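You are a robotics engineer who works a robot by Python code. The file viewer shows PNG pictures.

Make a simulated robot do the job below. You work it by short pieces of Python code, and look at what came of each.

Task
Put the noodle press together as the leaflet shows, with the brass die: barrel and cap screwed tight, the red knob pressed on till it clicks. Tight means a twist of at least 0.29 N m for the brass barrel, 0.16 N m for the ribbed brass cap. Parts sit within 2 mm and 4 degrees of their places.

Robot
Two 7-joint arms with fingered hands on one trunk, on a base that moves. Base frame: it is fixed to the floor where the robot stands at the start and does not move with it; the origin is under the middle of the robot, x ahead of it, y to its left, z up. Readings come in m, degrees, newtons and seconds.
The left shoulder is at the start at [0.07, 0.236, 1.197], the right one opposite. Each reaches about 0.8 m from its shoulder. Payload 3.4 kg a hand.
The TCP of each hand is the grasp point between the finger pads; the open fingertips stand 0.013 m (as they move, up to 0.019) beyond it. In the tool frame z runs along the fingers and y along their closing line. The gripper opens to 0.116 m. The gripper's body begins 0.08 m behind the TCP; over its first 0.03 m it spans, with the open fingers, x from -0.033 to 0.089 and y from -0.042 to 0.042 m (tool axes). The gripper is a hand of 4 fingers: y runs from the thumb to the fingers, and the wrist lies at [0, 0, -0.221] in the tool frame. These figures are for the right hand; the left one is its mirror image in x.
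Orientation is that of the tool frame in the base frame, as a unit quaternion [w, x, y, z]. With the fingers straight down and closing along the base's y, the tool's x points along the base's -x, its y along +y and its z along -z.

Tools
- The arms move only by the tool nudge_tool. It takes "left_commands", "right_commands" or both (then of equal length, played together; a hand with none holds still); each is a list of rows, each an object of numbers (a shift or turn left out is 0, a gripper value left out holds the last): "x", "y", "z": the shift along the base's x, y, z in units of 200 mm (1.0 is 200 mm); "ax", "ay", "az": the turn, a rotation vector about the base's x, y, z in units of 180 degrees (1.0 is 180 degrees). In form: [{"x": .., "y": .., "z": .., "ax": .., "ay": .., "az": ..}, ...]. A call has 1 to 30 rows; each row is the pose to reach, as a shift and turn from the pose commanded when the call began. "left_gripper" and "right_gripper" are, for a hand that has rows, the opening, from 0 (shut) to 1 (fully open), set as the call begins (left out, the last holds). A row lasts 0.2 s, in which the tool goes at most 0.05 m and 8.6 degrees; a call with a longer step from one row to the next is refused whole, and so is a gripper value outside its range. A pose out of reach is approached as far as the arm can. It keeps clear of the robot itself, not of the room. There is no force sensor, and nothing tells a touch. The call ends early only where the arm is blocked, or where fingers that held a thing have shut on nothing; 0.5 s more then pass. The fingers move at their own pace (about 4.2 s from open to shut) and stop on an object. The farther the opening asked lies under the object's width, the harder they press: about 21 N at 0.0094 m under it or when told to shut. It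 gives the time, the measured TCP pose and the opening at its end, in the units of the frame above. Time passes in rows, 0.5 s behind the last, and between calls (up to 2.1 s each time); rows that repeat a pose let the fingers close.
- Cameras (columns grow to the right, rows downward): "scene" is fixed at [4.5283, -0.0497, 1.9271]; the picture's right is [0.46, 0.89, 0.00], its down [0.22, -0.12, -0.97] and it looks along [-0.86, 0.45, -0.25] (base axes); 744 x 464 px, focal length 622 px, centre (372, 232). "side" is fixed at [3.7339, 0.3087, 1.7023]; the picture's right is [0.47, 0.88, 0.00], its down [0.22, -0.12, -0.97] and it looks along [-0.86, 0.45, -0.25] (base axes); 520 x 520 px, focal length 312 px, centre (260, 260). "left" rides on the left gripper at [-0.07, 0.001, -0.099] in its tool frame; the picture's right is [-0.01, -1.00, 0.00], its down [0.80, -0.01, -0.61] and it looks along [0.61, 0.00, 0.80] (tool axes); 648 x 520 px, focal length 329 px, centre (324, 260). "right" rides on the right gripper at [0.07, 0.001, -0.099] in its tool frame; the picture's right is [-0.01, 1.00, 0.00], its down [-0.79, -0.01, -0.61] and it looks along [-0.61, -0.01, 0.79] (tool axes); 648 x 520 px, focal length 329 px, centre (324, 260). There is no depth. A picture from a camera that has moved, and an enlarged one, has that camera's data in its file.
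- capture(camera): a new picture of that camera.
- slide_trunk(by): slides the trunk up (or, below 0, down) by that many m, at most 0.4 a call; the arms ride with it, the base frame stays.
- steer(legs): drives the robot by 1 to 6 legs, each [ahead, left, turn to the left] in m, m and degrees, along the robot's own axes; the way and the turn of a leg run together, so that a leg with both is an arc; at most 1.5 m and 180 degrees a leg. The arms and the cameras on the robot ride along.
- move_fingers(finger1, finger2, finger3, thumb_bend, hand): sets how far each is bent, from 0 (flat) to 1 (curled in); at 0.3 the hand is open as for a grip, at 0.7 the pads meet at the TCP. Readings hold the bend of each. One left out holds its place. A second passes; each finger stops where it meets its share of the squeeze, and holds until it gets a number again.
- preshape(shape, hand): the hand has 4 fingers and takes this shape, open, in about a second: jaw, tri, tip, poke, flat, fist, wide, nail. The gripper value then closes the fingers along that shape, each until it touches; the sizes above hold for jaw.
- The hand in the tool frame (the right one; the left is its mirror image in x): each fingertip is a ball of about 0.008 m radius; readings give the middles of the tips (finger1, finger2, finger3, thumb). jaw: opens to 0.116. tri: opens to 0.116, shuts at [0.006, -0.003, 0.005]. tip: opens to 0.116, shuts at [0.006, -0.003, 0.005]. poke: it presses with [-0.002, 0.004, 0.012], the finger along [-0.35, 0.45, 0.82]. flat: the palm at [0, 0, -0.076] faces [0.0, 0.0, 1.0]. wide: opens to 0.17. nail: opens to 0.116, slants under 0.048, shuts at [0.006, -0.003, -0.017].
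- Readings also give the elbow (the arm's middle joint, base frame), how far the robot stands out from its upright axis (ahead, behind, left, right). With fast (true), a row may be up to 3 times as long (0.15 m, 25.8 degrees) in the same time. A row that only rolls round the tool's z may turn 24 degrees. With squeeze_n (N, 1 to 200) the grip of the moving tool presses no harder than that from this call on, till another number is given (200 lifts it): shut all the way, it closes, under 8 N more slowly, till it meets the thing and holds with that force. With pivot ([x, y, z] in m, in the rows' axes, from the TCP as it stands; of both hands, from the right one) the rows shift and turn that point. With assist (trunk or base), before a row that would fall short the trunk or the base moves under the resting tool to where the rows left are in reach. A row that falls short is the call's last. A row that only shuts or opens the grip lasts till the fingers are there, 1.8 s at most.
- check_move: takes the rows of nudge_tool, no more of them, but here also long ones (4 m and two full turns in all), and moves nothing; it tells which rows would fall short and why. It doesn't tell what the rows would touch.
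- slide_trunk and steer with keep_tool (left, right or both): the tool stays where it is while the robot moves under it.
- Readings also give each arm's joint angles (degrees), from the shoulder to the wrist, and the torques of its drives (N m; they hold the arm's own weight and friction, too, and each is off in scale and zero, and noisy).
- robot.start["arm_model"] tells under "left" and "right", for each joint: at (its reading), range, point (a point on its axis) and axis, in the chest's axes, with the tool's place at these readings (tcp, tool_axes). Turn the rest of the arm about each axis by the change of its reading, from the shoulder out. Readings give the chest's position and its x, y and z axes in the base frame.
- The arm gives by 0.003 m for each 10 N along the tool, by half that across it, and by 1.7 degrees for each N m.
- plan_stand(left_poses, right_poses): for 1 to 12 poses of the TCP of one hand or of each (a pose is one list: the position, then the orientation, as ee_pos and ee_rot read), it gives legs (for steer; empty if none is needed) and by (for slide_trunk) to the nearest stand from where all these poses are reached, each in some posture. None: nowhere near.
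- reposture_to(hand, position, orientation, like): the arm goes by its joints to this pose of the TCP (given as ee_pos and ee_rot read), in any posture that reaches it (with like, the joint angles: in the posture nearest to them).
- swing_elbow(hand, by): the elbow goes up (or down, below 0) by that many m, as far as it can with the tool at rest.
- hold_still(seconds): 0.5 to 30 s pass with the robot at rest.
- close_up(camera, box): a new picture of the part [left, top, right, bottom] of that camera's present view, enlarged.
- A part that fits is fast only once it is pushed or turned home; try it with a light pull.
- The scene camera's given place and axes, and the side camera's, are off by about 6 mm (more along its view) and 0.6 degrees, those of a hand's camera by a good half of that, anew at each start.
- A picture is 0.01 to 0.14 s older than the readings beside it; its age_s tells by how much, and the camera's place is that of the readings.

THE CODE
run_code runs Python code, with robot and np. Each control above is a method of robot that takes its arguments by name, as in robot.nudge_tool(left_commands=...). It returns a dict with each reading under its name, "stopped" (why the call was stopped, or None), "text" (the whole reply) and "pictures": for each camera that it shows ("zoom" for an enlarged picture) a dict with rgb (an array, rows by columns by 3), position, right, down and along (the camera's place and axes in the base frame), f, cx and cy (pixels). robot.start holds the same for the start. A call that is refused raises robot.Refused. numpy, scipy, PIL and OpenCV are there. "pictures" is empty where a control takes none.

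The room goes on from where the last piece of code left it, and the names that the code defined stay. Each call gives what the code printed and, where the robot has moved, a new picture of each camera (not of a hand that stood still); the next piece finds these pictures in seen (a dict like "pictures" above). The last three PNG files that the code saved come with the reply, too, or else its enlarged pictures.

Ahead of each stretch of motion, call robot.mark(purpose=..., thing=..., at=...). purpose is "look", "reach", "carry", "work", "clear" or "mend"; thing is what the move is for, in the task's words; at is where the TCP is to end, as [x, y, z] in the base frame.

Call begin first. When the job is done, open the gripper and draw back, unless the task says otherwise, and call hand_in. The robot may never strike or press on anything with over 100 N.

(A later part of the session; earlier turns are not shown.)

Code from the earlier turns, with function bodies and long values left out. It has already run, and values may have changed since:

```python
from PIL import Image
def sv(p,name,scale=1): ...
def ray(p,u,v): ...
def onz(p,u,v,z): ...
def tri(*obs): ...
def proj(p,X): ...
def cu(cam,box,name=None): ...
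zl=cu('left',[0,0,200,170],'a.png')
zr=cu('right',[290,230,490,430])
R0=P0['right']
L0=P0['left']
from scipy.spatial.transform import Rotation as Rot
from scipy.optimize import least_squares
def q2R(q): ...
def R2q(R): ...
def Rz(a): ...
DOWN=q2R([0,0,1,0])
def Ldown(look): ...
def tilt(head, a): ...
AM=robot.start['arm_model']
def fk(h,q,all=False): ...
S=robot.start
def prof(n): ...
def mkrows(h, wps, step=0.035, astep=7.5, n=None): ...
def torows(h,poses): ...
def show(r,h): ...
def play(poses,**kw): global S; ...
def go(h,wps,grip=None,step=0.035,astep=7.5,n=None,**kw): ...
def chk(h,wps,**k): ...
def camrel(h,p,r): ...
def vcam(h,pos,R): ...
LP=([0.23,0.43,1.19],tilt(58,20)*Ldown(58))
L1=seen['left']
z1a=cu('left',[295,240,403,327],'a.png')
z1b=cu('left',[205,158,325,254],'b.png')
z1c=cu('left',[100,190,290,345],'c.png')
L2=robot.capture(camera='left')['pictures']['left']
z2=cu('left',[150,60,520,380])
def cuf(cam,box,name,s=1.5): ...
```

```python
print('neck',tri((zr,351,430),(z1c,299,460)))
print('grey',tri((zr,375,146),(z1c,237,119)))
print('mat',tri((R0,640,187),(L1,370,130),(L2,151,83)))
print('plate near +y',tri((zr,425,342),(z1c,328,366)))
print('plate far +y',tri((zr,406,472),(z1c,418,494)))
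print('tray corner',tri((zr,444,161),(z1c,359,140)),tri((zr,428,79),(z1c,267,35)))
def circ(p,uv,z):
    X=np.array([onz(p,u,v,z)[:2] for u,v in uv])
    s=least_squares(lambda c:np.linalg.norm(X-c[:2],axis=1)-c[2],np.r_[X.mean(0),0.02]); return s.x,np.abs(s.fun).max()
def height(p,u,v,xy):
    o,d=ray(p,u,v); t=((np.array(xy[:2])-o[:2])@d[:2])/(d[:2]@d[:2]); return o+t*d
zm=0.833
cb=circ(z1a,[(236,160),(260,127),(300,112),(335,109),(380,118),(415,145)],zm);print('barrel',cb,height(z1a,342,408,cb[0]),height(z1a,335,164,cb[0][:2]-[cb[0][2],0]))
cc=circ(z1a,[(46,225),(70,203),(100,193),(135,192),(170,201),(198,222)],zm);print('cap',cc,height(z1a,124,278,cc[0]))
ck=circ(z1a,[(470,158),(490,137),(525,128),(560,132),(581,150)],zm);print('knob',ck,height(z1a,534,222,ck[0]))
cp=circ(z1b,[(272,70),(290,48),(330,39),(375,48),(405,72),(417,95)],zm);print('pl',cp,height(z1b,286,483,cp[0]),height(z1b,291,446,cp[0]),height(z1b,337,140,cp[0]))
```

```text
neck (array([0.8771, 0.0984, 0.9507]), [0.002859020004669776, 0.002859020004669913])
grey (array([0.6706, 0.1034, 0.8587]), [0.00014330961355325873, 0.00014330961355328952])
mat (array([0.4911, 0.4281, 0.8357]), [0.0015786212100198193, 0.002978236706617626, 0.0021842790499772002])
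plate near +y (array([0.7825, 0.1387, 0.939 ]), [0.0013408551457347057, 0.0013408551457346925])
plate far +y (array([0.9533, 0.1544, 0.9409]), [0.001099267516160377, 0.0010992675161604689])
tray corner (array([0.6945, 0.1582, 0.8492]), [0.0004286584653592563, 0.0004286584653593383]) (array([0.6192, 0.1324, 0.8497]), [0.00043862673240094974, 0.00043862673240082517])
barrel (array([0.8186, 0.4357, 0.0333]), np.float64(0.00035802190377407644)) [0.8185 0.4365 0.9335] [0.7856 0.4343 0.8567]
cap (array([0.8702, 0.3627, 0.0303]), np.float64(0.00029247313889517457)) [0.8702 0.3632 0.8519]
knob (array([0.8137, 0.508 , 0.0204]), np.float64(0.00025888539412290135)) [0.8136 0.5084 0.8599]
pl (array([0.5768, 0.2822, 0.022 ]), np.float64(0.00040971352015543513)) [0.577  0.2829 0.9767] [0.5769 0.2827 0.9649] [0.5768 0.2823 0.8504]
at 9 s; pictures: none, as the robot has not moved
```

```python
zt=0.831
E=np.array([onz(p,*uv,zt)[:2] for p,uv in ((R0,(223,263)),(R0,(647,96)),(L0,(405,0)),(L0,(0,215)),(L1,(0,178)),(L1,(375,0)),(L2,(222,0)),(L2,(497,191)))])
c=E.mean(0);_,_,V=np.linalg.svd(E-c);nT=V[1]*np.sign(V[1][0]);tT=np.array([-nT[1],nT[0]]);print(np.degrees(np.arctan2(nT[1],nT[0])),E@nT,E@tT)
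B=np.array([onz(L0,*uv,0.2)[:2] for uv in ((342,170),(344,135),(349,118),(358,107),(375,101),(410,100),(450,101),(470,107),(484,120),(490,140),(487,165))]);print(B)
for a in (0,24,35,45,55,90): print(a,(B@[np.cos(np.radians(a)),np.sin(np.radians(a))]).max())
Image.fromarray(L0['rgb'][80:250,320:510]).resize((950,850),Image.LANCZOS).save('a.png')
zz3=cu('right',[200,0,648,290]); im=(255*(zz3['rgb']/255.)**0.6).astype('uint8'); Image.fromarray(im).save('b.png')
print('leg foot',onz(R0,281,131,0)[:2]@nT,onz(L2,420,8,0)[:2]@nT)
zdie=cu('right',[330,255,438,342],'c.png')
T=dict(barrel=(0.812,0.435,0.915),cap=(0.863,0.363,0.858),knob=(0.807,0.506,0.86),neckhi=(0.877,0.098,1.14),neck=(0.877,0.098,1.02),pl=(0.573,0.283,0.96),die=(0.70,0.014,0.865))
for hd in (-10,-15,-20,-25):
  for vb in (-0.16,-0.13):
    b=0.185*nT+vb*tT; sh=lambda s:np.r_[b,1.15]+Rz(hd).apply([0.07,s*0.236,0])
    w=lambda pit:np.array([0.80,0.092,0.91])-0.221*np.array([np.cos(pit)*0.996,np.cos(pit)*0.087,-np.sin(pit)])
    print(hd,vb,b,{k:round(float(np.linalg.norm(np.array(v)+[0,0,0.221]-sh(1))),3) for k,v in T.items()},[round(float(np.linalg.norm(w(np.radians(p))-sh(-1))),3) for p in (25,35,45)])
```

```text
24.091354139550802 [0.4877 0.4871 0.4997 0.4958 0.4875 0.4835 0.4855 0.4849] [-0.4716  0.1878  0.0108  0.6144 -0.379   0.2364  0.2335  0.7462]
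[[ 0.0184  0.231 ]
 [ 0.1319  0.2296]
 [ 0.1821  0.2167]
 [ 0.2132  0.1918]
 [ 0.23    0.143 ]
 [ 0.2336  0.0408]
 [ 0.2319 -0.0771]
 [ 0.2161 -0.1403]
 [ 0.18   -0.193 ]
 [ 0.1206 -0.23  ]
 [ 0.0397 -0.2457]]
0 0.2335917279506099
24 0.27277646567856123
35 0.2846440245046867
45 0.28636049955994525
55 0.28201255832914685
90 0.23101435364765585
leg foot 0.5006789623186253 0.5066559478643039
-10 -0.16 [ 0.2342 -0.0705] {'barrel': 0.548, 'cap': 0.565, 'knob': 0.588, 'neckhi': 0.575, 'neck': 0.543, 'pl': 0.267, 'die': 0.386} [0.537, 0.542, 0.555]
-10 -0.13 [ 0.222  -0.0432] {'barrel': 0.545, 'cap': 0.567, 'knob': 0.582, 'neckhi': 0.59, 'neck': 0.558, 'pl': 0.265, 'die': 0.408} [0.525, 0.531, 0.545]
-15 -0.16 [ 0.2342 -0.0705] {'barrel': 0.538, 'cap': 0.552, 'knob': 0.58, 'neckhi': 0.557, 'neck': 0.524, 'pl': 0.256, 'die': 0.365} [0.551, 0.557, 0.571]
-15 -0.13 [ 0.222  -0.0432] {'barrel': 0.534, 'cap': 0.553, 'knob': 0.573, 'neckhi': 0.571, 'neck': 0.539, 'pl': 0.253, 'die': 0.387} [0.541, 0.547, 0.561]
-20 -0.16 [ 0.2342 -0.0705] {'barrel': 0.53, 'cap': 0.542, 'knob': 0.574, 'neckhi': 0.54, 'neck': 0.505, 'pl': 0.249, 'die': 0.345} [0.565, 0.572, 0.586]
-20 -0.13 [ 0.222  -0.0432] {'barrel': 0.525, 'cap': 0.541, 'knob': 0.566, 'neckhi': 0.553, 'neck': 0.52, 'pl': 0.243, 'die': 0.366} [0.555, 0.563, 0.577]
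-25 -0.16 [ 0.2342 -0.0705] {'barrel': 0.525, 'cap': 0.533, 'knob': 0.571, 'neckhi': 0.524, 'neck': 0.488, 'pl': 0.246, 'die': 0.325} [0.578, 0.586, 0.6]
-25 -0.13 [ 0.222  -0.0432] {'barrel': 0.518, 'cap': 0.532, 'knob': 0.562, 'neckhi': 0.537, 'neck': 0.502, 'pl': 0.237, 'die': 0.346} [0.569, 0.577, 0.592]
at 9 s; pictures: a.png, b.png, c.png
```

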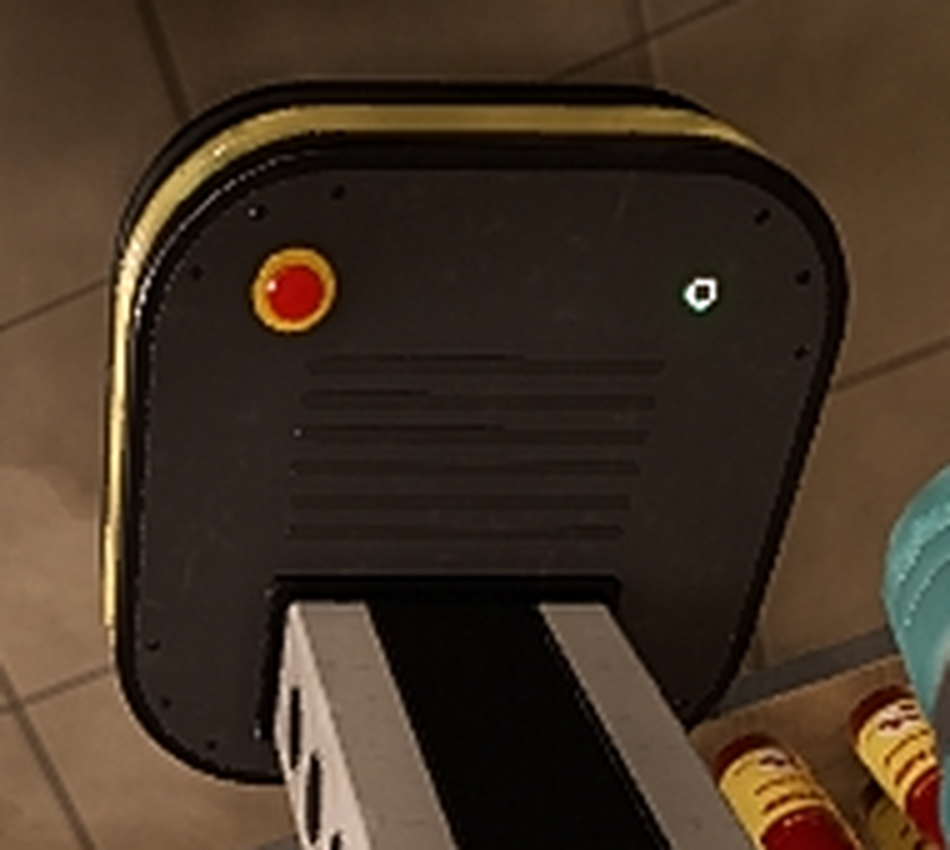

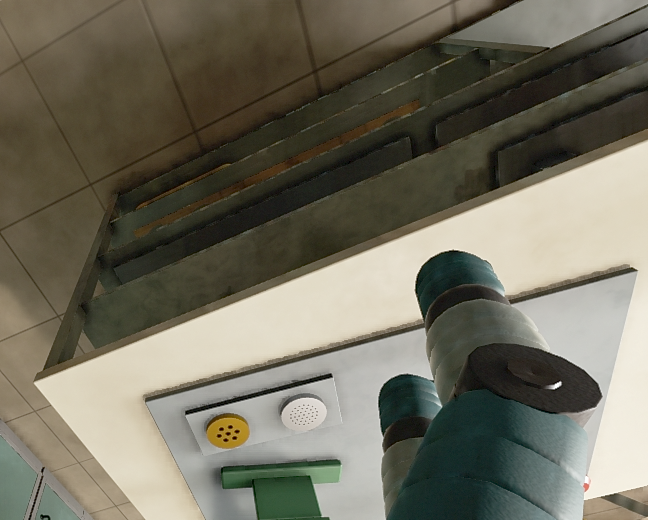

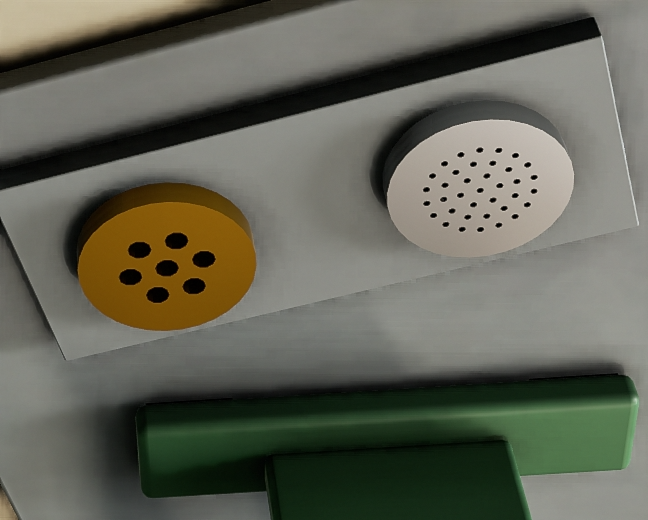

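```python
lp=[list(v)+R2q(Ldown(0)) for k,v in T.items()]
def Rhand(head,pit,camdown=True):
    # right hand, fingers toward heading, pitched down by pit
    return tilt(head,90-pit)*Rz(head if camdown else head+180)*DOWN
for pit in (25,35):
  try:
    r=robot.plan_stand(left_poses=lp,right_poses=[[0.80,0.092,0.91]+R2q(Rhand(5,pit))]); print(r['text'])
  except Exception as e: print(e)
r=robot.plan_stand(left_poses=lp); print(r['text'])
print(S['text'])
print(circ(zdie,[(78,265),(110,215),(167,202),(230,217),(256,262),(230,312),(165,330),(100,312)],0.8587))
for uv in ((283,348),(425,342),(406,472),(286,477)): print(onz(zr,*uv,0.94))
for uv in ((272,456),(507,440)): print('leg bottom',onz(zdie,*uv,0.853))
for uv in ((140,420),(636,392),(628,468),(145,496)): print('foot',onz(zdie,*uv,0.853))
```

```text
legs: None
by: None
legs: None
by: None
legs: None
by: None
t: 9.1
left_ee_pos: [0.2277, 0.429, 1.191]
left_ee_rot: [-0.084, 0.862, 0.476, 0.152]
left_grip_width: 0.116
left_shape: jaw
left_bend: [0.3, 0.3, 0.3, 0.3]
left_fingertips: [[-0.019, 0.0655, 0.0043], [0.019, 0.0662, 0.0046], [0.0187, -0.0653, 0.0046], [-0.0192, -0.0659, 0.0047]]
left_joint angles: [65.4, 137.5, -24.8, 137.0, -60.8, 98.9, 160.8]
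left_joint torques: [-1.55, 4.03, 3.46, -3.67, -0.17, -0.04, -0.1]
left_elbow: [-0.096, 0.4311, 1.3006]
right_ee_pos: [0.3455, -0.0454, 1.1981]
right_ee_rot: [0.0, 0.0, 1.0, -0.001]
right_grip_width: 0.1159
right_shape: jaw
right_bend: [0.3, 0.3, 0.3, 0.3]
right_fingertips: [[0.0186, 0.0666, 0.0047], [-0.019, 0.0659, 0.0048], [-0.0189, -0.0667, 0.005], [0.0188, -0.0659, 0.0058]]
right_joint angles: [141.0, 26.0, -102.5, 103.7, -43.4, 91.5, 163.1]
right_joint torques: [8.73, 0.86, 4.47, -4.19, -0.07, 0.04, 0.05]
right_elbow: [0.2374, -0.3327, 1.3953]
left joints allow a turn about the tool's z of: [340.0, -10.0]
trunk travel left (down, up): [-0.703, 0.237]
robot x, y, heading: [-0.0, 0.0018, 0.0]
stands out: [0.39, 0.263, 0.504, 0.392]
chest position: [0.0017, 0.0011, 1.1959]
chest axes: [[1.0, 0.0, -0.001], [0.0, 1.0, -0.0009], [0.001, 0.0009, 1.0]]
(array([0.7029, 0.0119, 0.0279]), np.float64(0.0009071221580112393))
[0.7853 0.0402 0.94  ]
[0.7789 0.1374 0.94  ]
[0.9527 0.1542 0.94  ]
[0.9602 0.0575 0.94  ]
leg bottom [0.7975 0.0533 0.853 ]
leg bottom [0.7897 0.132  0.853 ]
foot [0.7791 0.0075 0.853 ]
foot [0.7662 0.1709 0.853 ]
foot [0.8042 0.1757 0.853 ]
foot [0.8182 0.011  0.853 ]
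at 9 s; pictures: scene, side
```

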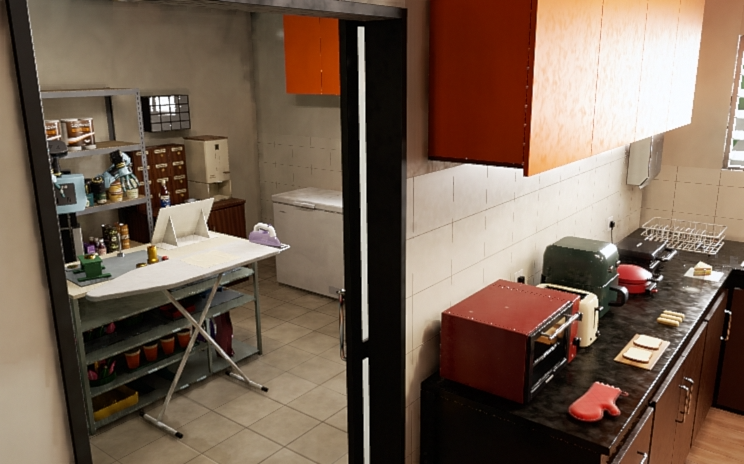

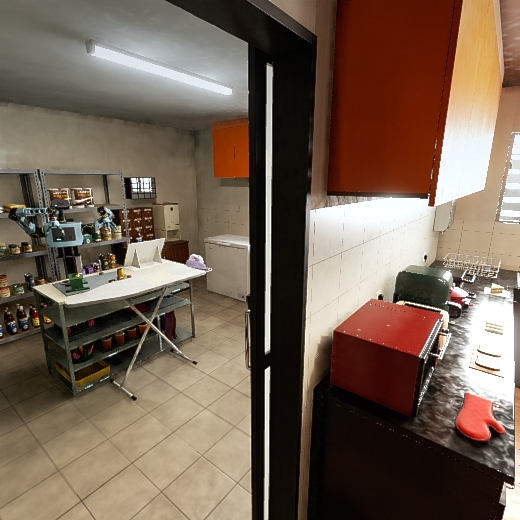

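```python
robot.mark(purpose='reach',thing='brass die',at=[0.703,0.012,0.868])
S=robot.steer(legs=[[0.225,-0.019,-17]])
print(S['text'])
```

```text
t: 11.6
left_ee_pos: [0.5538, 0.2955, 1.1907]
left_ee_rot: [-0.061, 0.922, 0.346, 0.162]
left_grip_width: 0.116
left_shape: jaw
left_bend: [0.3, 0.3, 0.3, 0.3]
left_fingertips: [[-0.019, 0.0655, 0.0043], [0.019, 0.0662, 0.0046], [0.0187, -0.0653, 0.0046], [-0.0192, -0.0659, 0.0047]]
left_joint angles: [65.4, 137.6, -24.8, 137.1, -60.8, 98.9, 160.7]
left_joint torques: [-2.21, 3.28, 3.73, -4.18, -0.29, -0.16, -0.03]
left_elbow: [0.2479, 0.3899, 1.2964]
right_ee_pos: [0.5305, -0.1921, 1.1994]
right_ee_rot: [-0.001, 0.146, 0.989, -0.001]
right_grip_width: 0.1159
right_shape: jaw
right_bend: [0.3, 0.3, 0.3, 0.3]
right_fingertips: [[0.0186, 0.0666, 0.0047], [-0.019, 0.0659, 0.0048], [-0.0189, -0.0667, 0.005], [0.0188, -0.0659, 0.0058]]
right_joint angles: [141.0, 26.0, -102.5, 103.8, -43.4, 91.5, 163.1]
right_joint torques: [8.34, 0.38, 4.26, -4.38, -0.13, 0.11, 0.03]
right_elbow: [0.3485, -0.4342, 1.3967]
trunk travel left (down, up): [-0.703, 0.237]
robot x, y, heading: [0.2145, -0.05, -16.8]
stands out: [0.388, 0.263, 0.504, 0.391]
chest position: [0.2148, -0.0499, 1.1961]
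chest axes: [[0.9577, -0.2877, -0.0003], [0.2877, 0.9577, -0.0011], [0.0006, 0.0009, 1.0]]
at 12 s; pictures: scene, right, left, side
```

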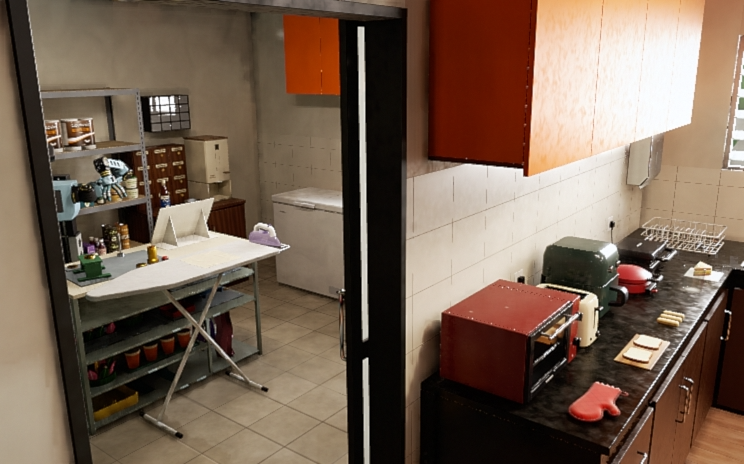

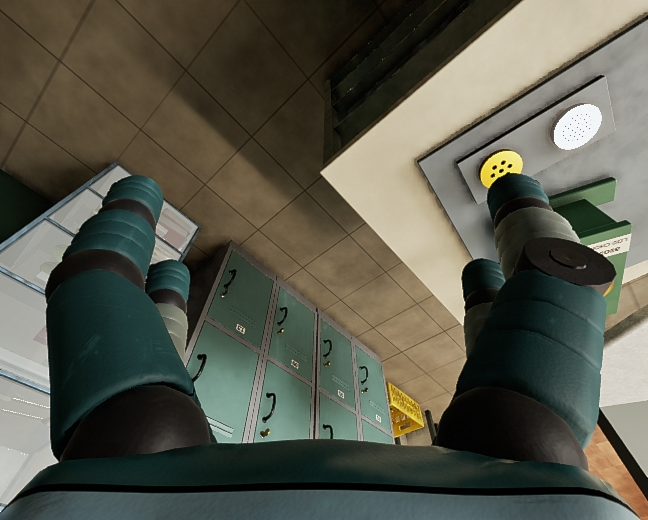

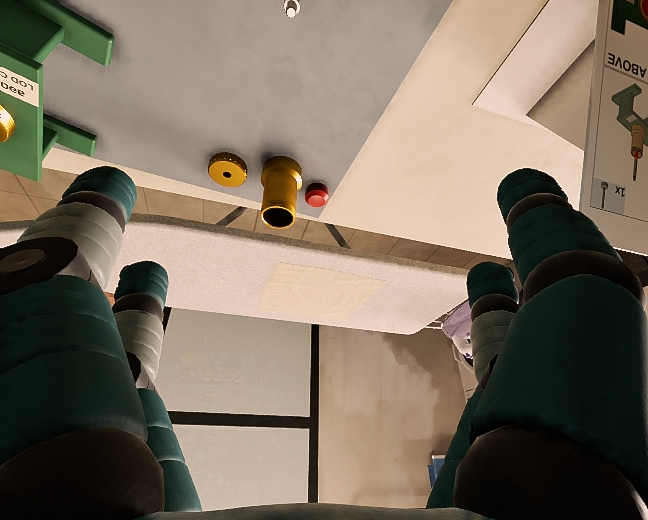

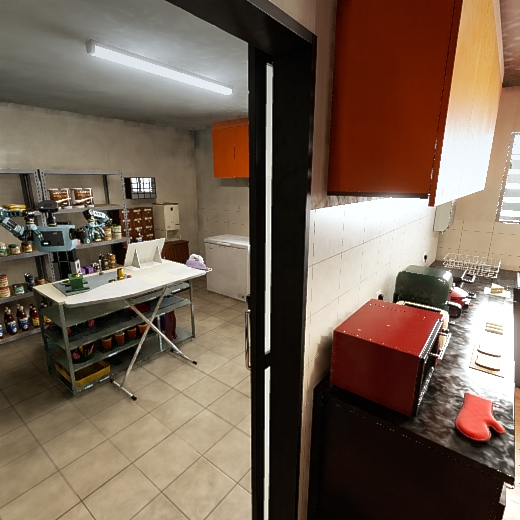

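```python
CMD={h:[np.array(S[h+'_ee_pos']),q2R(S[h+'_ee_rot'])] for h in ('left','right')}
L3=seen['left'];R3=seen['right']
z3a=cu('left',[200,140,335,240],'a.png')
z3r=cu('right',[450,65,630,210],'b.png')
z3s=cu('left',[0,0,200,190],'c.png')
z3p=cu('left',[240,0,348,87])
def chk1(h,wps):
    r=robot.check_move(**{h+'_commands':torows(h,[(np.array(p,float),R) for p,R in wps])}); print(r['text'][:700]); return r
chk1('left',[([0.70,0.012,0.97],Ldown(-10)),([0.70,0.012,0.865],Ldown(-10)),([0.70,0.012,1.0],Ldown(-10)),([0.877,0.098,1.0],Ldown(-80)),([0.877,0.098,0.965],Ldown(-80)),([0.877,0.098,1.05],Ldown(0)),([0.812,0.435,1.0],Ldown(60)),([0.812,0.435,0.91],Ldown(60)),([0.863,0.363,0.95],Ldown(60)),([0.863,0.363,0.858],Ldown(60)),([0.877,0.098,1.14],Ldown(60)),([0.807,0.506,0.93],Ldown(60)),([0.807,0.506,0.86],Ldown(60))])
for pit in (25,35):
    chk1('right',[([0.58,-0.1,1.08],Rhand(15,55)),([0.70,0.08,0.97],Rhand(5,pit)),([0.79,0.09,0.905],Rhand(5,pit))])
```

```text
left hand would fall short: row 5, 10, 11, 12, 13 (row 5: joint 1, 2 at its end (1 is at the shoulder); short by 0.009 m and 0.0 degrees; the last pose is in reach with the trunk moved by -0.05 m; with assist the robot looks for a place from which the rows are in reach)
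left fingertips at the last pose, as now bent (base frame): [[0.856, 0.456, 0.855], [0.875, 0.489, 0.855], [0.76, 0.555, 0.855], [0.741, 0.522, 0.855]]
right hand would fall short: row 2, 3 (row 2: joint 5, 7 at its end (1 is at the shoulder); short by 0.072 m and 9.0 degrees; no clear posture reaches the last pose from here; it does with the base 0.0 m ahead and 0.1 to the left; it does with the tool turned by [13.0, 1.0, 27.0] degrees about the base axes; with assist the robot looks for a place from which the rows are in reach)
right fingertips at the last pose, as now bent (base frame): [[0.78, 0.154, 0.886], [0.796, 0.155, 0.92], [0.808, 0.024, 0.92], [0.792, 0.022, 0.886]]
right hand would fall short: row 2, 3 (row 2: the arm would meet the robot's body; short by 0.006 m and 1.0 degrees; no clear posture reaches the last pose from here; it does with the base 0.071 m ahead and 0.071 to the left; it does with the tool turned by [17.0, 2.0, 25.0] degrees about the base axes; with assist the robot looks for a place from which the rows are in reach)
right fingertips at the last pose, as now bent (base frame): [[0.776, 0.154, 0.887], [0.798, 0.156, 0.918], [0.81, 0.024, 0.918], [0.788, 0.022, 0.887]]
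at 12 s; pictures: scene, side, a.png, b.png, c.png
```

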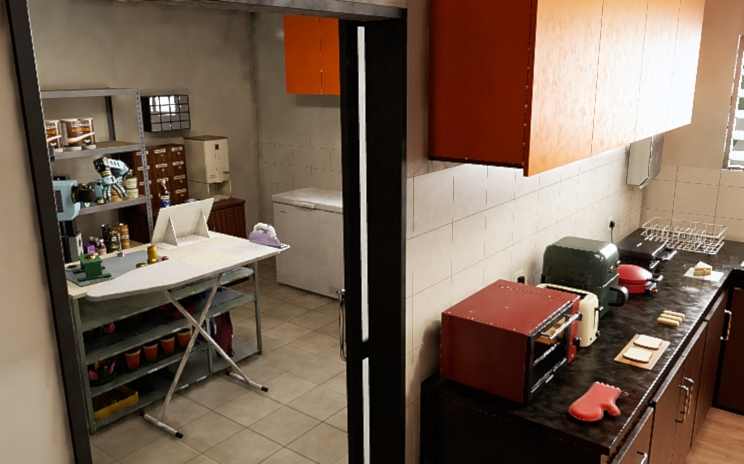

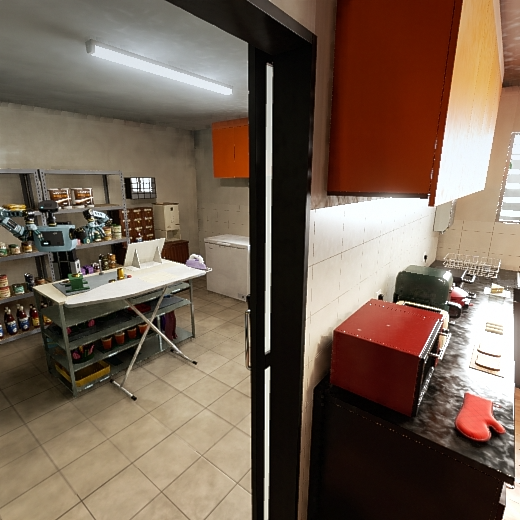

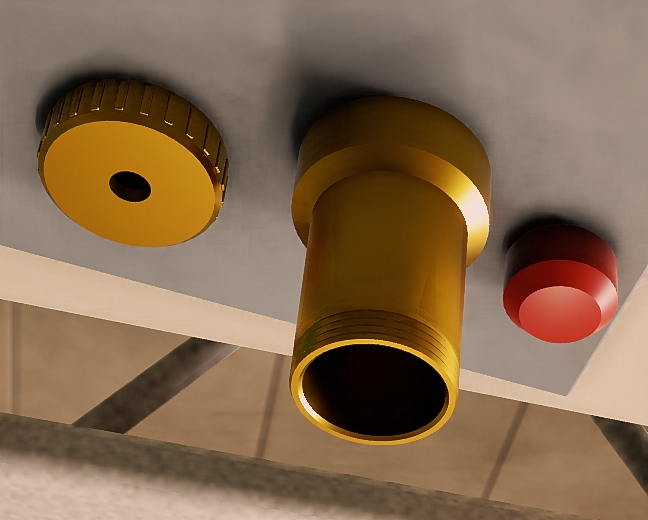

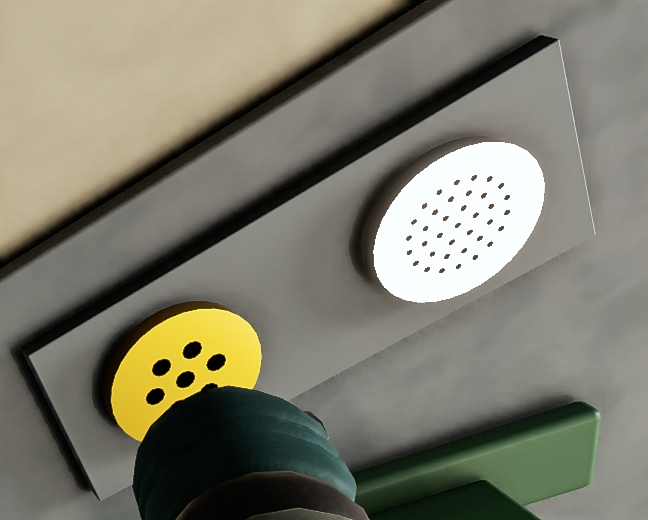

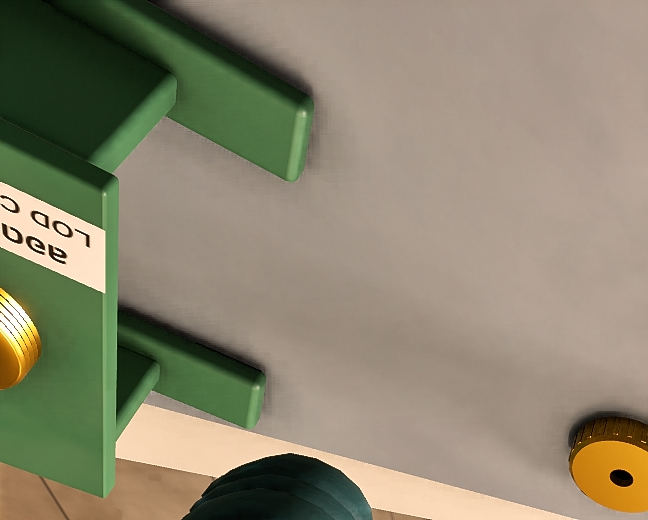

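```python
def chest(r=None):
    r=r or S; return np.array(r['chest position']),np.array(r['chest axes']).T
def fkw(h,q,dz=0):
    c,A=chest(); p,R,pts=fk(h,q,True); c=c+[0,0,dz]; return c+A@p,A@R,[c+A@x for x in pts]
def ik(h,pos,R,q0,dz=0,w=1e-5):
    lo,hi=np.array(AM[h]['range']).T
    def f(q):
        p,M,_=fkw(h,q,dz); return np.r_[p-pos,0.2*(Rot.from_matrix(M)*R.inv()).as_rotvec(),w*(q-q0)]
    s=least_squares(f,np.clip(q0,lo+1,hi-1),bounds=(lo,hi)); return s.x,np.linalg.norm(s.fun[:6])
qn=np.array(S['left_joint angles'])
for q0 in ([90,50,90,90,0,90,100],[90,50,-90,90,0,90,100],[110,50,-100,90,-20,90,100],[60,50,-60,90,30,90,100]):
  for pos,lk in (([0.69,0.015,1.06],0),([0.877,0.098,0.965],0)):
    q,e=ik('left',np.array(pos),Ldown(lk),np.array(q0,float)); print(q0,q.round(),round(e,4),fkw('left',q)[2][3])
print('barrel',tri((z1a,342,408),(z3a,374,391)))
print('cap',tri((z1a,124,278),(z3a,130,186)))
print('knob',tri((z1a,534,222),(z3a,560,314)))
print('die',tri((zdie,167,268),(z3r,185,379)))
print('pl',tri((z1b,286,483),(L3,291.5,12.5)))
```

```text
[90, 50, 90, 90, 0, 90, 100] [141. -23. 147.  94.  47.  80.  69.] 0.0736 [0.4923 0.0158 1.3832]
[90, 50, 90, 90, 0, 90, 100] [114.  -6. 147.  58.  36.  66.  81.] 0.0 [0.5912 0.0682 1.2881]
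[90, 50, -90, 90, 0, 90, 100] [ 117.   52. -106.  110.  -73.   90.  162.] 0.0 [0.5708 0.2954 1.2746]
[90, 50, -90, 90, 0, 90, 100] [ 108.   36. -129.   58.  -62.   75.  120.] 0.0 [0.6076 0.2255 1.2504]
[110, 50, -100, 90, -20, 90, 100] [ 127.   49. -118.  110.  -68.   84.  160.] 0.0 [0.5615 0.2905 1.3038]
[110, 50, -100, 90, -20, 90, 100] [ 108.   35. -130.   58.  -61.   75.  120.] 0.0 [0.6075 0.2244 1.2522]
[60, 50, -60, 90, 30, 90, 100] [ 95.  53. -81. 110. -82. 101. 165.] 0.0 [0.584  0.2937 1.2183]
[60, 50, -60, 90, 30, 90, 100] [ 101.   39. -114.   58.  -74.   81.  122.] 0.0 [0.6083 0.2358 1.2281]
barrel (array([0.8213, 0.436 , 0.9307]), [0.0015171374636972154, 0.0015171374636971304])
cap (array([0.8711, 0.362 , 0.85  ]), [0.0016819649754023665, 0.0016819649754023776])
knob (array([0.8156, 0.5081, 0.8572]), [0.001535351920858668, 0.0015353519208586])
die (array([0.7095, 0.013 , 0.8523]), [0.00029154409073225485, 0.0002915440907322355])
pl (array([0.5751, 0.2819, 0.9772]), [0.001447093610051378, 0.0014470936100515366])
at 12 s; pictures: none, as the robot has not moved
```

```python
hov=np.array([0.703,0.015,1.03])
q,e=ik('left',hov,Ldown(0),np.array([125,48,-118,110,-68,84,160.]),dz=-0.05);print(q.round(),e)
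for s in np.linspace(0,1,6):
    p,M,pts=fkw('left',qn+s*(q-qn),-0.05);print(p,M[:,2],pts[3])
robot.mark(purpose='reach',thing='brass die',at=[0.705,0.013,0.868])
S=robot.slide_trunk(by=-0.05); print(S['stopped'],S['chest position'])
S=robot.reposture_to(hand='left',position=hov.tolist(),orientation=R2q(Ldown(0)),like=q.tolist())
CMD['left']=[hov.copy(),Ldown(0)]; CMD['right']=[np.array(S['right_ee_pos']),q2R(S['right_ee_rot'])]
print(S['text'])
```

```text
[ 127.   48. -116.  105.  -66.   87.  158.] 3.1489607295158136e-07
[0.5515 0.2945 1.1417] [ 0.26    0.2259 -0.9388] [0.2443 0.3886 1.2503]
[0.6014 0.2519 1.1066] [ 0.238  -0.1342 -0.9619] [0.3118 0.4246 1.1917]
[0.6436 0.1821 1.0823] [ 0.123  -0.3475 -0.9296] [0.396  0.426  1.1598]
[0.6683 0.1035 1.0643] [-0.0109 -0.3775 -0.9259] [0.4772 0.3975 1.1635]
[0.6814 0.0409 1.0453] [-0.0709 -0.2442 -0.9671] [0.5369 0.3474 1.2001]
[0.703 0.015 1.03 ] [ 0.  0. -1.] [0.5625 0.2854 1.2579]
None [0.2165, -0.0497, 1.146]
t: 15.4
left_ee_pos: [0.7027, 0.0138, 1.0299]
left_ee_rot: [0.001, 1.0, -0.001, -0.002]
left_grip_width: 0.116
left_shape: jaw
left_bend: [0.3, 0.3, 0.3, 0.3]
left_fingertips: [[-0.019, 0.0655, 0.0043], [0.019, 0.0662, 0.0046], [0.0187, -0.0653, 0.0046], [-0.0192, -0.0659, 0.0047]]
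left_joint angles: [125.5, 49.0, -113.6, 106.1, -67.1, 88.0, 158.5]
left_joint torques: [10.75, -1.72, 5.53, -2.06, -0.03, -0.08, -0.02]
left_elbow: [0.5642, 0.2871, 1.2531]
right_ee_pos: [0.5309, -0.1928, 1.1488]
right_ee_rot: [-0.001, 0.146, 0.989, -0.001]
right_grip_width: 0.1159
right_shape: jaw
right_bend: [0.3, 0.3, 0.3, 0.3]
right_fingertips: [[0.0186, 0.0666, 0.0047], [-0.019, 0.0659, 0.0048], [-0.0189, -0.0667, 0.005], [0.0188, -0.0659, 0.0058]]
right_joint angles: [141.2, 26.0, -102.4, 104.0, -43.3, 91.5, 163.3]
right_joint torques: [8.15, 1.19, 4.37, -4.26, -0.08, 0.03, 0.02]
right_elbow: [0.3435, -0.4326, 1.3425]
trunk travel left (down, up): [-0.653, 0.287]
robot x, y, heading: [0.2144, -0.05, -16.8]
stands out: [0.5, 0.263, 0.499, 0.392]
chest position: [0.2176, -0.0506, 1.146]
chest axes: [[0.9577, -0.2876, -0.0024], [0.2876, 0.9577, -0.0006], [0.0025, -0.0001, 1.0]]
at 15 s; pictures: scene, right, left, side
```

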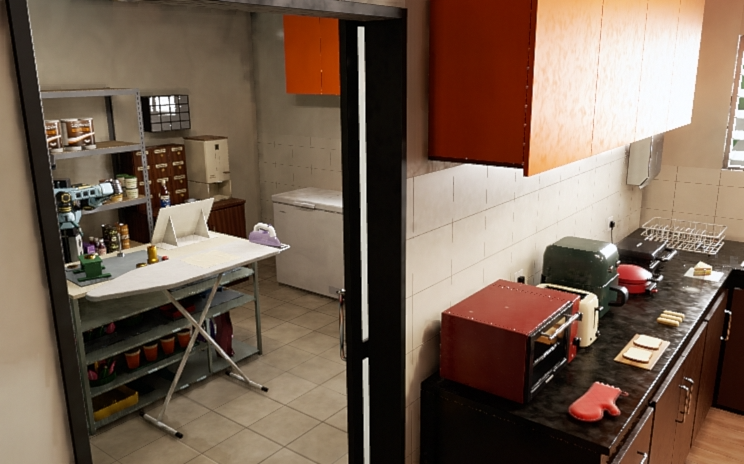

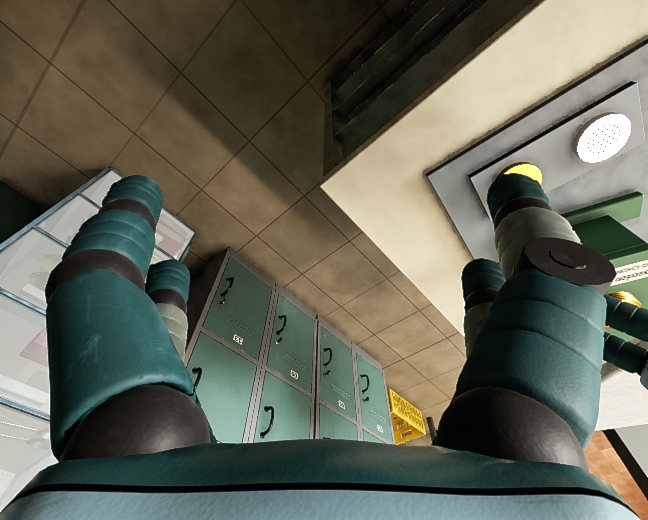

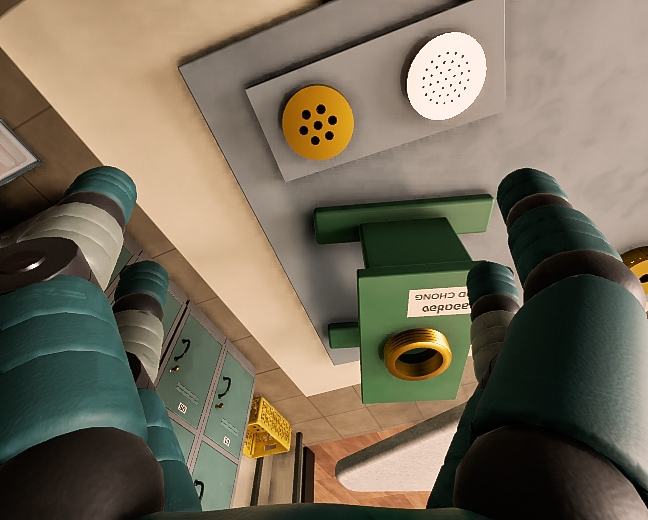

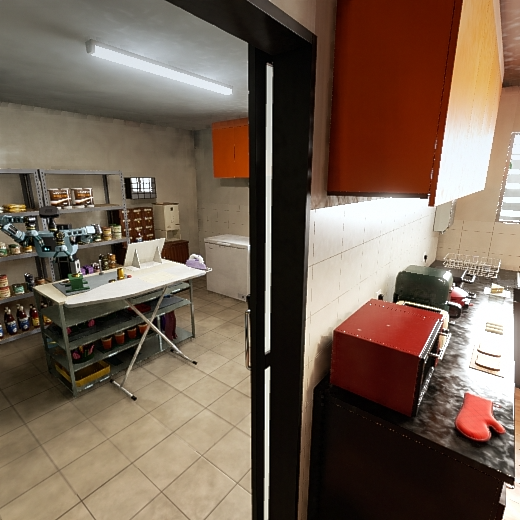

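```python
L4=seen['left'];S4=S
z4d=cu('left',[264,78,372,165],'a.png')
z4n=cu('left',[362,310,470,397],'b.png')
z4t=cu('left',[230,0,520,232])
z4s=cu('left',[300,190,500,410])
zs4=cu('scene',[50,215,174,292],'c.png')
for hd,pit in ((5,35),(12,35),(18,35),(25,35),(12,45),(20,45),(30,45)):
  for cd in (True,):
    print(hd,pit,cd); r=chk1('right',[([0.53,-0.17,1.08],Rhand(15,55)),([0.62,-0.1,0.99],Rhand(hd,pit)),([0.795,0.09,0.915],Rhand(hd,pit,cd))])
```

```text
5 35 True
right hand would fall short: row 3 (row 3: the arm would meet the robot's body; short by 0.041 m and 0.0 degrees; no clear posture reaches the last pose from here; it does with the base 0.071 m ahead and 0.071 to the left; it does with the tool turned by [9.0, 1.0, 12.0] degrees about the base axes; with assist the robot looks for a place from which the rows are in reach)
right fingertips at the last pose, as now bent (base frame): [[0.781, 0.154, 0.897], [0.803, 0.156, 0.929], [0.815, 0.025, 0.929], [0.793, 0.023, 0.897]]
12 35 True
right hand would fall short: row 3 (row 3: joint 2 at its end (1 is at the shoulder); short by 0.019 m and 0.0 degrees; no clear posture reaches the last pose from here; it does with the base 0.071 m ahead and 0.071 to the left; it does with the tool turned by [8.0, 2.0, 12.0] degrees about the base axes; with assist the robot looks for a place from which the rows are in reach)
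right fingertips at the last pose, as now bent (base frame): [[0.773, 0.152, 0.897], [0.794, 0.157, 0.929], [0.822, 0.028, 0.929], [0.801, 0.023, 0.897]]
18 35 True
right hand would fall short: row 3 (row 3: the arm would meet the robot's body; short by 0.004 m and 0.0 degrees; no clear posture reaches the last pose from here; it does with the base 0.071 m ahead and 0.071 to the left; it does with the tool turned by [9.0, -8.0, 9.0] degrees about the base axes; with assist the robot looks for a place from which the rows are in reach)
right fingertips at the last pose, as now bent (base frame): [[0.767, 0.15, 0.897], [0.787, 0.157, 0.929], [0.829, 0.031, 0.929], [0.808, 0.024, 0.897]]
25 35 True
every row is in reach
right fingertips at the last pose, as now bent (base frame): [[0.76, 0.146, 0.897], [0.779, 0.155, 0.929], [0.835, 0.036, 0.929], [0.816, 0.026, 0.897]]
12 45 True
right hand would fall short: row 3 (row 3: joint 2 at its end (1 is at the shoulder); short by 0.031 m and 0.0 degrees; no clear posture reaches the last pose from here; it does with the base 0.071 m ahead and 0.071 to the left; it does with the tool turned by [10.0, -9.0, 8.0] degrees about the base axes; with assist the robot looks for a place from which the rows are in reach)
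right fingertips at the last pose, as now bent (base frame): [[0.77, 0.152, 0.899], [0.796, 0.157, 0.926], [0.824, 0.028, 0.926], [0.798, 0.023, 0.899]]
20 45 True
right hand would fall short: row 3 (row 3: joint 2 at its end (1 is at the shoulder); short by 0.017 m and 0.0 degrees; no clear posture reaches the last pose from here; it does with the base 0.071 m ahead and 0.071 to the left; it does with the tool turned by [11.0, -7.0, 8.0] degrees about the base axes; with assist the robot looks for a place from which the rows are in reach)
right fingertips at the last pose, as now bent (base frame): [[0.762, 0.148, 0.899], [0.787, 0.157, 0.926], [0.832, 0.033, 0.926], [0.807, 0.024, 0.899]]
30 45 True
right hand would fall short: row 3 (row 3: the arm would meet the other arm; short by 0.06 m and 0.0 degrees; no clear posture reaches the last pose from here; it does with the base 0.1 m ahead and 0.0 to the left; it does with the tool turned by [8.0, -13.0, 0.0] degrees about the base axes; with assist the robot looks for a place from which the rows are in reach)
right fingertips at the last pose, as now bent (base frame): [[0.752, 0.141, 0.899], [0.775, 0.155, 0.926], [0.842, 0.041, 0.926], [0.818, 0.027, 0.899]]
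at 15 s; pictures: scene, side, a.png, b.png, c.png
```

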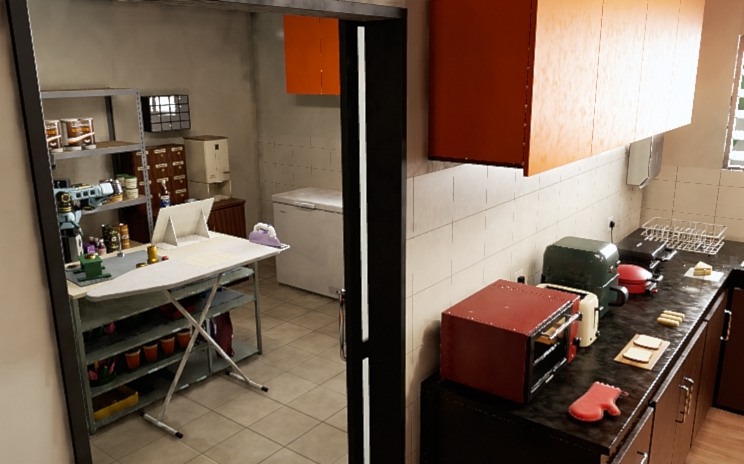

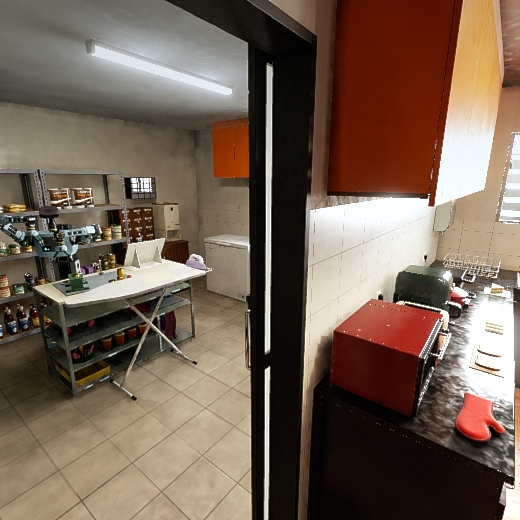

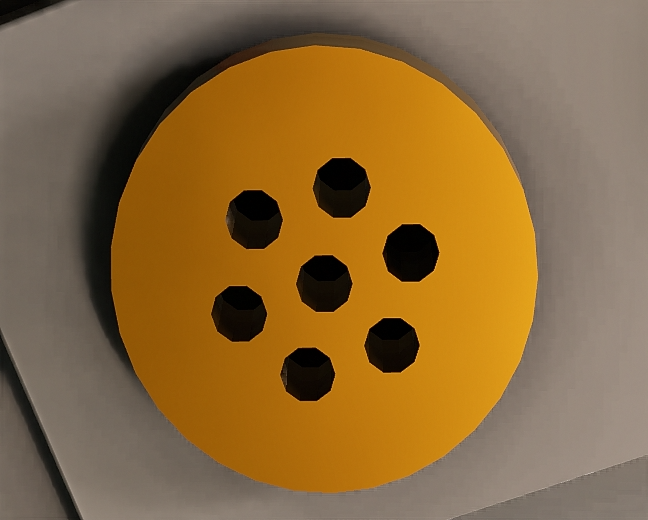

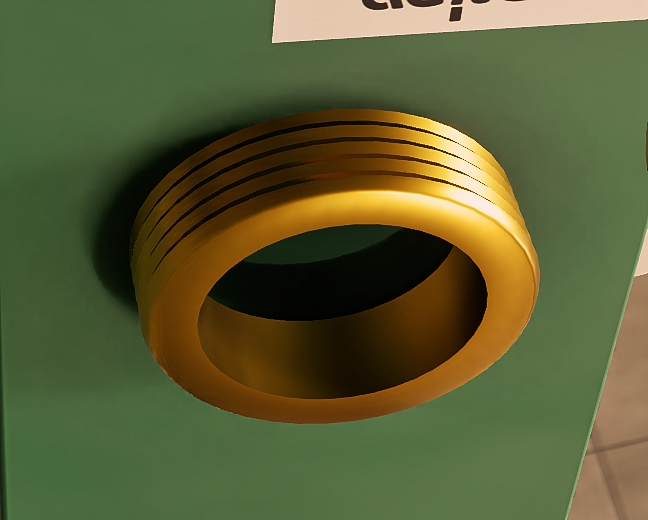

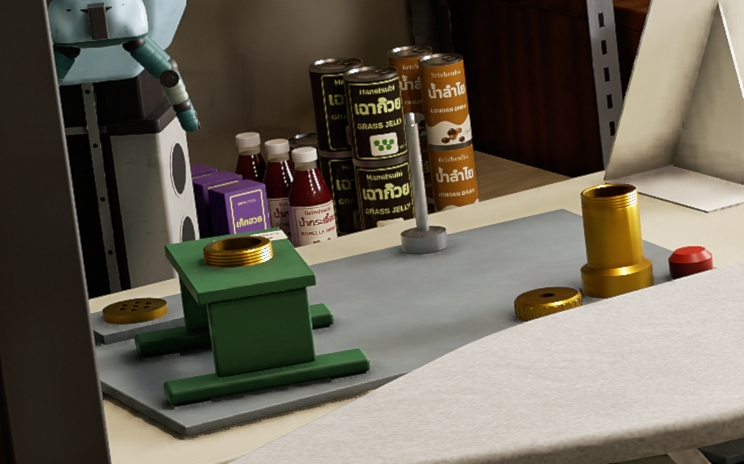

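```python
VG={}  # picture id -> (hand, group)
def reg(h,g,*ps):
    for p in ps: p['h']=h;p['g']=g
reg('right','R0',R0,zr,zdie);reg('right','R3',R3,z3r);reg('left','L0',L0,zl);reg('left','L1',L1,z1a,z1b,z1c);reg('left','L2',L2,z2);reg('left','L3',L3,z3a,z3s,z3p);reg('left','L4',L4,z4d,z4n,z4t,z4s)
OBS=dict(die=[(zdie,167,268),(z3r,185,379),(z4d,324,283)],
 grey=[(zdie,481,190),(z3r,458,224),(z1c,238,120),(L4,445,77)],
 tray1=[(zdie,638,225),(z3r,596,234),(z1c,359,140),(L4,505,111)],
 tray2=[(zdie,601,37),(z3r,558,40),(z1c,267,35)],
 tray3=[(zdie,66,359),(z3r,100,499),(L4,286,181)],
 tray4=[(z3r,29,354),(L4,246,90)],
 lab1=[(z4n,273,42),(z1c,251,407),(zr,339,385)],
 lab2=[(z3s,105,293),(z1c,354,405),(zr,421,381)],
 lab3=[(z3s,105,232),(z1c,338,379),(zr,424,357)],
 neck=[(zr,351,432),(z1c,299,461),(z4n,342,316)],
 barrel=[(z1a,342,409),(z3a,374,392)],cap=[(z1a,124,278),(z3a,130,186)],knob=[(z1a,534,222),(z3a,560,314)],
 pl=[(z1b,286,483),(L3,291.5,12.5)],
 leafk=[(zl,153,264),(L1,515,57),(z2,647.5-833/2,519.5-783/2)])
def corr(p,he,pn):
    A=np.c_[p['right'],p['down'],p['along']]
    A2=Rot.from_rotvec(pn[3:]).as_matrix()@A@Rot.from_rotvec(he[3:]).as_matrix()
    q=dict(p);q.update(position=p['position']+A@he[:3]+pn[:3],right=A2[:,0],down=A2[:,1],along=A2[:,2]);return q
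def BA(OBS,sp=0.0008,sr=0.0015):
    names=list(OBS);gs=sorted({o[0]['g'] for v in OBS.values() for o in v})
    X0=np.array([tri(*OBS[n])[0] for n in names])
    def un(x): return dict(left=x[:6],right=x[6:12]),dict(zip(gs,x[12:12+6*len(gs)].reshape(-1,6))),x[12+6*len(gs):].reshape(-1,3)
    def f(x):
        he,pn,X=un(x);r=[]
        for n,Xi in zip(names,X):
            for p,u,v in OBS[n]: r+=list((proj(corr(p,he[p['h']],pn[p['g']]),Xi)-[u+.5,v+.5])/1.0)
        for e in he.values(): r+=list(e[:3]/0.0025)+list(e[3:]/0.0045)
        for e in pn.values(): r+=list(e[:3]/sp)+list(e[3:]/sr)
        return np.array(r)
    s=least_squares(f,np.r_[np.zeros(12+6*len(gs)),X0.ravel()],x_scale=0.001)
    he,pn,X=un(s.x); sd=np.sqrt(np.diag(np.linalg.inv(s.jac.T@s.jac))); hs,_,Xs=un(sd)
    print('cost',s.cost,'he',he,'sd',hs)
    for n,a,b in zip(names,X,Xs): print(n,a,b)
    return he,pn,dict(zip(names,X))
HE,PN,PT=BA(OBS)
print(camrel('left',L4,S4))
```

```text
cost 19.161553577549626 he {'left': array([ 0.0031,  0.0017,  0.0059, -0.0002,  0.0009,  0.0018]), 'right': array([-0.0008,  0.0002, -0.0011, -0.0045,  0.0013, -0.0033])} sd {'left': array([0.0013, 0.0018, 0.0015, 0.0028, 0.0025, 0.0022]), 'right': array([0.0018, 0.0018, 0.0017, 0.003 , 0.003 , 0.0025])}
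die [0.7112 0.0131 0.8541] [0.0015 0.0011 0.0021]
grey [0.6783 0.1066 0.854 ] [0.0015 0.0011 0.0021]
tray1 [0.7017 0.1618 0.8449] [0.0016 0.0011 0.0021]
tray2 [0.6268 0.1355 0.8446] [0.0015 0.001  0.002 ]
tray3 [ 0.7626 -0.0168  0.8448] [0.0018 0.0012 0.0025]
tray4 [ 0.6884 -0.0421  0.8431] [0.0016 0.0012 0.0026]
lab1 [0.8371 0.0863 0.9396] [0.002  0.0012 0.0023]
lab2 [0.8333 0.147  0.938 ] [0.0022 0.0012 0.0023]
lab3 [0.8057 0.144  0.9364] [0.0021 0.0012 0.0023]
neck [0.885  0.1021 0.949 ] [0.0023 0.0013 0.0023]
barrel [0.8193 0.4398 0.9338] [0.0024 0.0013 0.0024]
cap [0.8693 0.3671 0.8529] [0.0026 0.0013 0.0027]
knob [0.8136 0.5111 0.8611] [0.0026 0.0014 0.0026]
pl [0.5763 0.288  0.9788] [0.0016 0.001  0.0022]
leafk [0.3763 0.5587 0.8862] [0.0011 0.0023 0.0048]
(array([-0.0681, -0.0004, -0.0985]), array([[-0.0085,  0.7947,  0.607 ],
       [-1.    , -0.0076, -0.004 ],
       [ 0.0014, -0.607 ,  0.7948]]))
at 15 s; pictures: none, as the robot has not moved
```

```python
pre=(np.array([0.68,-0.15,0.97]),Rhand(50,12,False))
qr=np.array(S['right_joint angles'])
for hd,pit in ((20,15),(22,20),(25,20)):
  for q0 in ([90,-5,-100,60,-43,40,-85],[60,-10,-60,60,-43,-30,-85]):
    q,e=ik('right',np.array([0.81,0.096,0.888]),Rhand(hd,pit,False),np.array(q0,float));print(hd,pit,q.round(),round(e,4),fkw('right',q)[2][3])
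    q2,e=ik('right',*pre,q);print('   ',q2.round(),round(e,4),fkw('right',q2)[2][3])
Rd=lambda a:Rz(a)*DOWN
for hd,pit in ((18,15),(21,18),(25,20)):
  r=chk1('right',[([0.56,-0.2,1.1],tilt(50,20)*Rd(60)),([0.62,-0.18,1.03],tilt(50,50)*Rd(145)),pre,([0.73,0.06,0.91],Rhand(hd,pit,False)),([0.81,0.096,0.888],Rhand(hd,pit,False))])
```

```text
20 15 [  83.  -23. -115.   60. -164.   40.    9.] 0.0361 [ 0.4799 -0.2404  1.1038]
    [  71.   50.  -94.  117. -164.    3.  -35.] 0.0 [ 0.3376 -0.5339  1.0806]
20 15 [  65.  -23. -103.   53.  -13.  -42. -172.] 0.0044 [ 0.4579 -0.2319  1.0367]
    [  75.   50.  -98.  117.  -25.   -3. -172.] 0.0 [ 0.3413 -0.5344  1.0898]
22 20 [  80.  -23. -113.   58. -164.   38.    4.] 0.0201 [ 0.4778 -0.2393  1.0936]
    [  71.   50.  -94.  117. -164.    3.  -35.] 0.0 [ 0.3376 -0.5339  1.0806]
22 20 [  73.  -23. -110.   55.    1.  -40. -172.] 0.006 [ 0.4701 -0.2364  1.0659]
    [  75.   50.  -98.  117.  -25.   -3. -172.] 0.0 [ 0.3413 -0.5344  1.0898]
25 20 [  81.  -23. -114.   57. -164.   35.    4.] 0.0176 [ 0.4782 -0.2396  1.0953]
    [  71.   50.  -94.  117. -164.    3.  -35.] 0.0 [ 0.3376 -0.5339  1.0806]
25 20 [  74.  -23. -111.   55.    3.  -37. -172.] 0.0017 [ 0.4717 -0.2372  1.0707]
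    [  75.   50.  -98.  117.  -25.   -3. -172.] 0.0 [ 0.3413 -0.5344  1.0898]
right hand would fall short: row 4, 5 (row 4: the arm would meet the robot's body; short by 0.108 m and 22.0 degrees; the last pose is in reach with the trunk moved by -0.1 m; with assist the robot looks for a place from which the rows are in reach)
right fingertips at the last pose, as now bent (base frame): [[0.838, 0.035, 0.906], [0.829, 0.032, 0.869], [0.788, 0.158, 0.869], [0.798, 0.161, 0.906]]
right hand would fall short: row 4, 5 (row 4: joint 5 at its end (1 is at the shoulder); short by 0.106 m and 20.0 degrees; the last pose is in reach with the trunk moved by -0.05 m; with assist the robot looks for a place from which the rows are in reach)
right fingertips at the last pose, as now bent (base frame): [[0.842, 0.037, 0.906], [0.831, 0.033, 0.869], [0.784, 0.156, 0.869], [0.795, 0.161, 0.905]]
right hand would fall short: row 4, 5 (row 4: the arm would meet the robot's body; short by 0.096 m and 18.0 degrees; another posture of the arm reaches the last pose; with assist the robot looks for a place from which the rows are in reach)
right fingertips at the last pose, as now bent (base frame): [[0.847, 0.04, 0.905], [0.835, 0.034, 0.869], [0.779, 0.154, 0.869], [0.791, 0.16, 0.905]]
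at 15 s; pictures: scene, side
```

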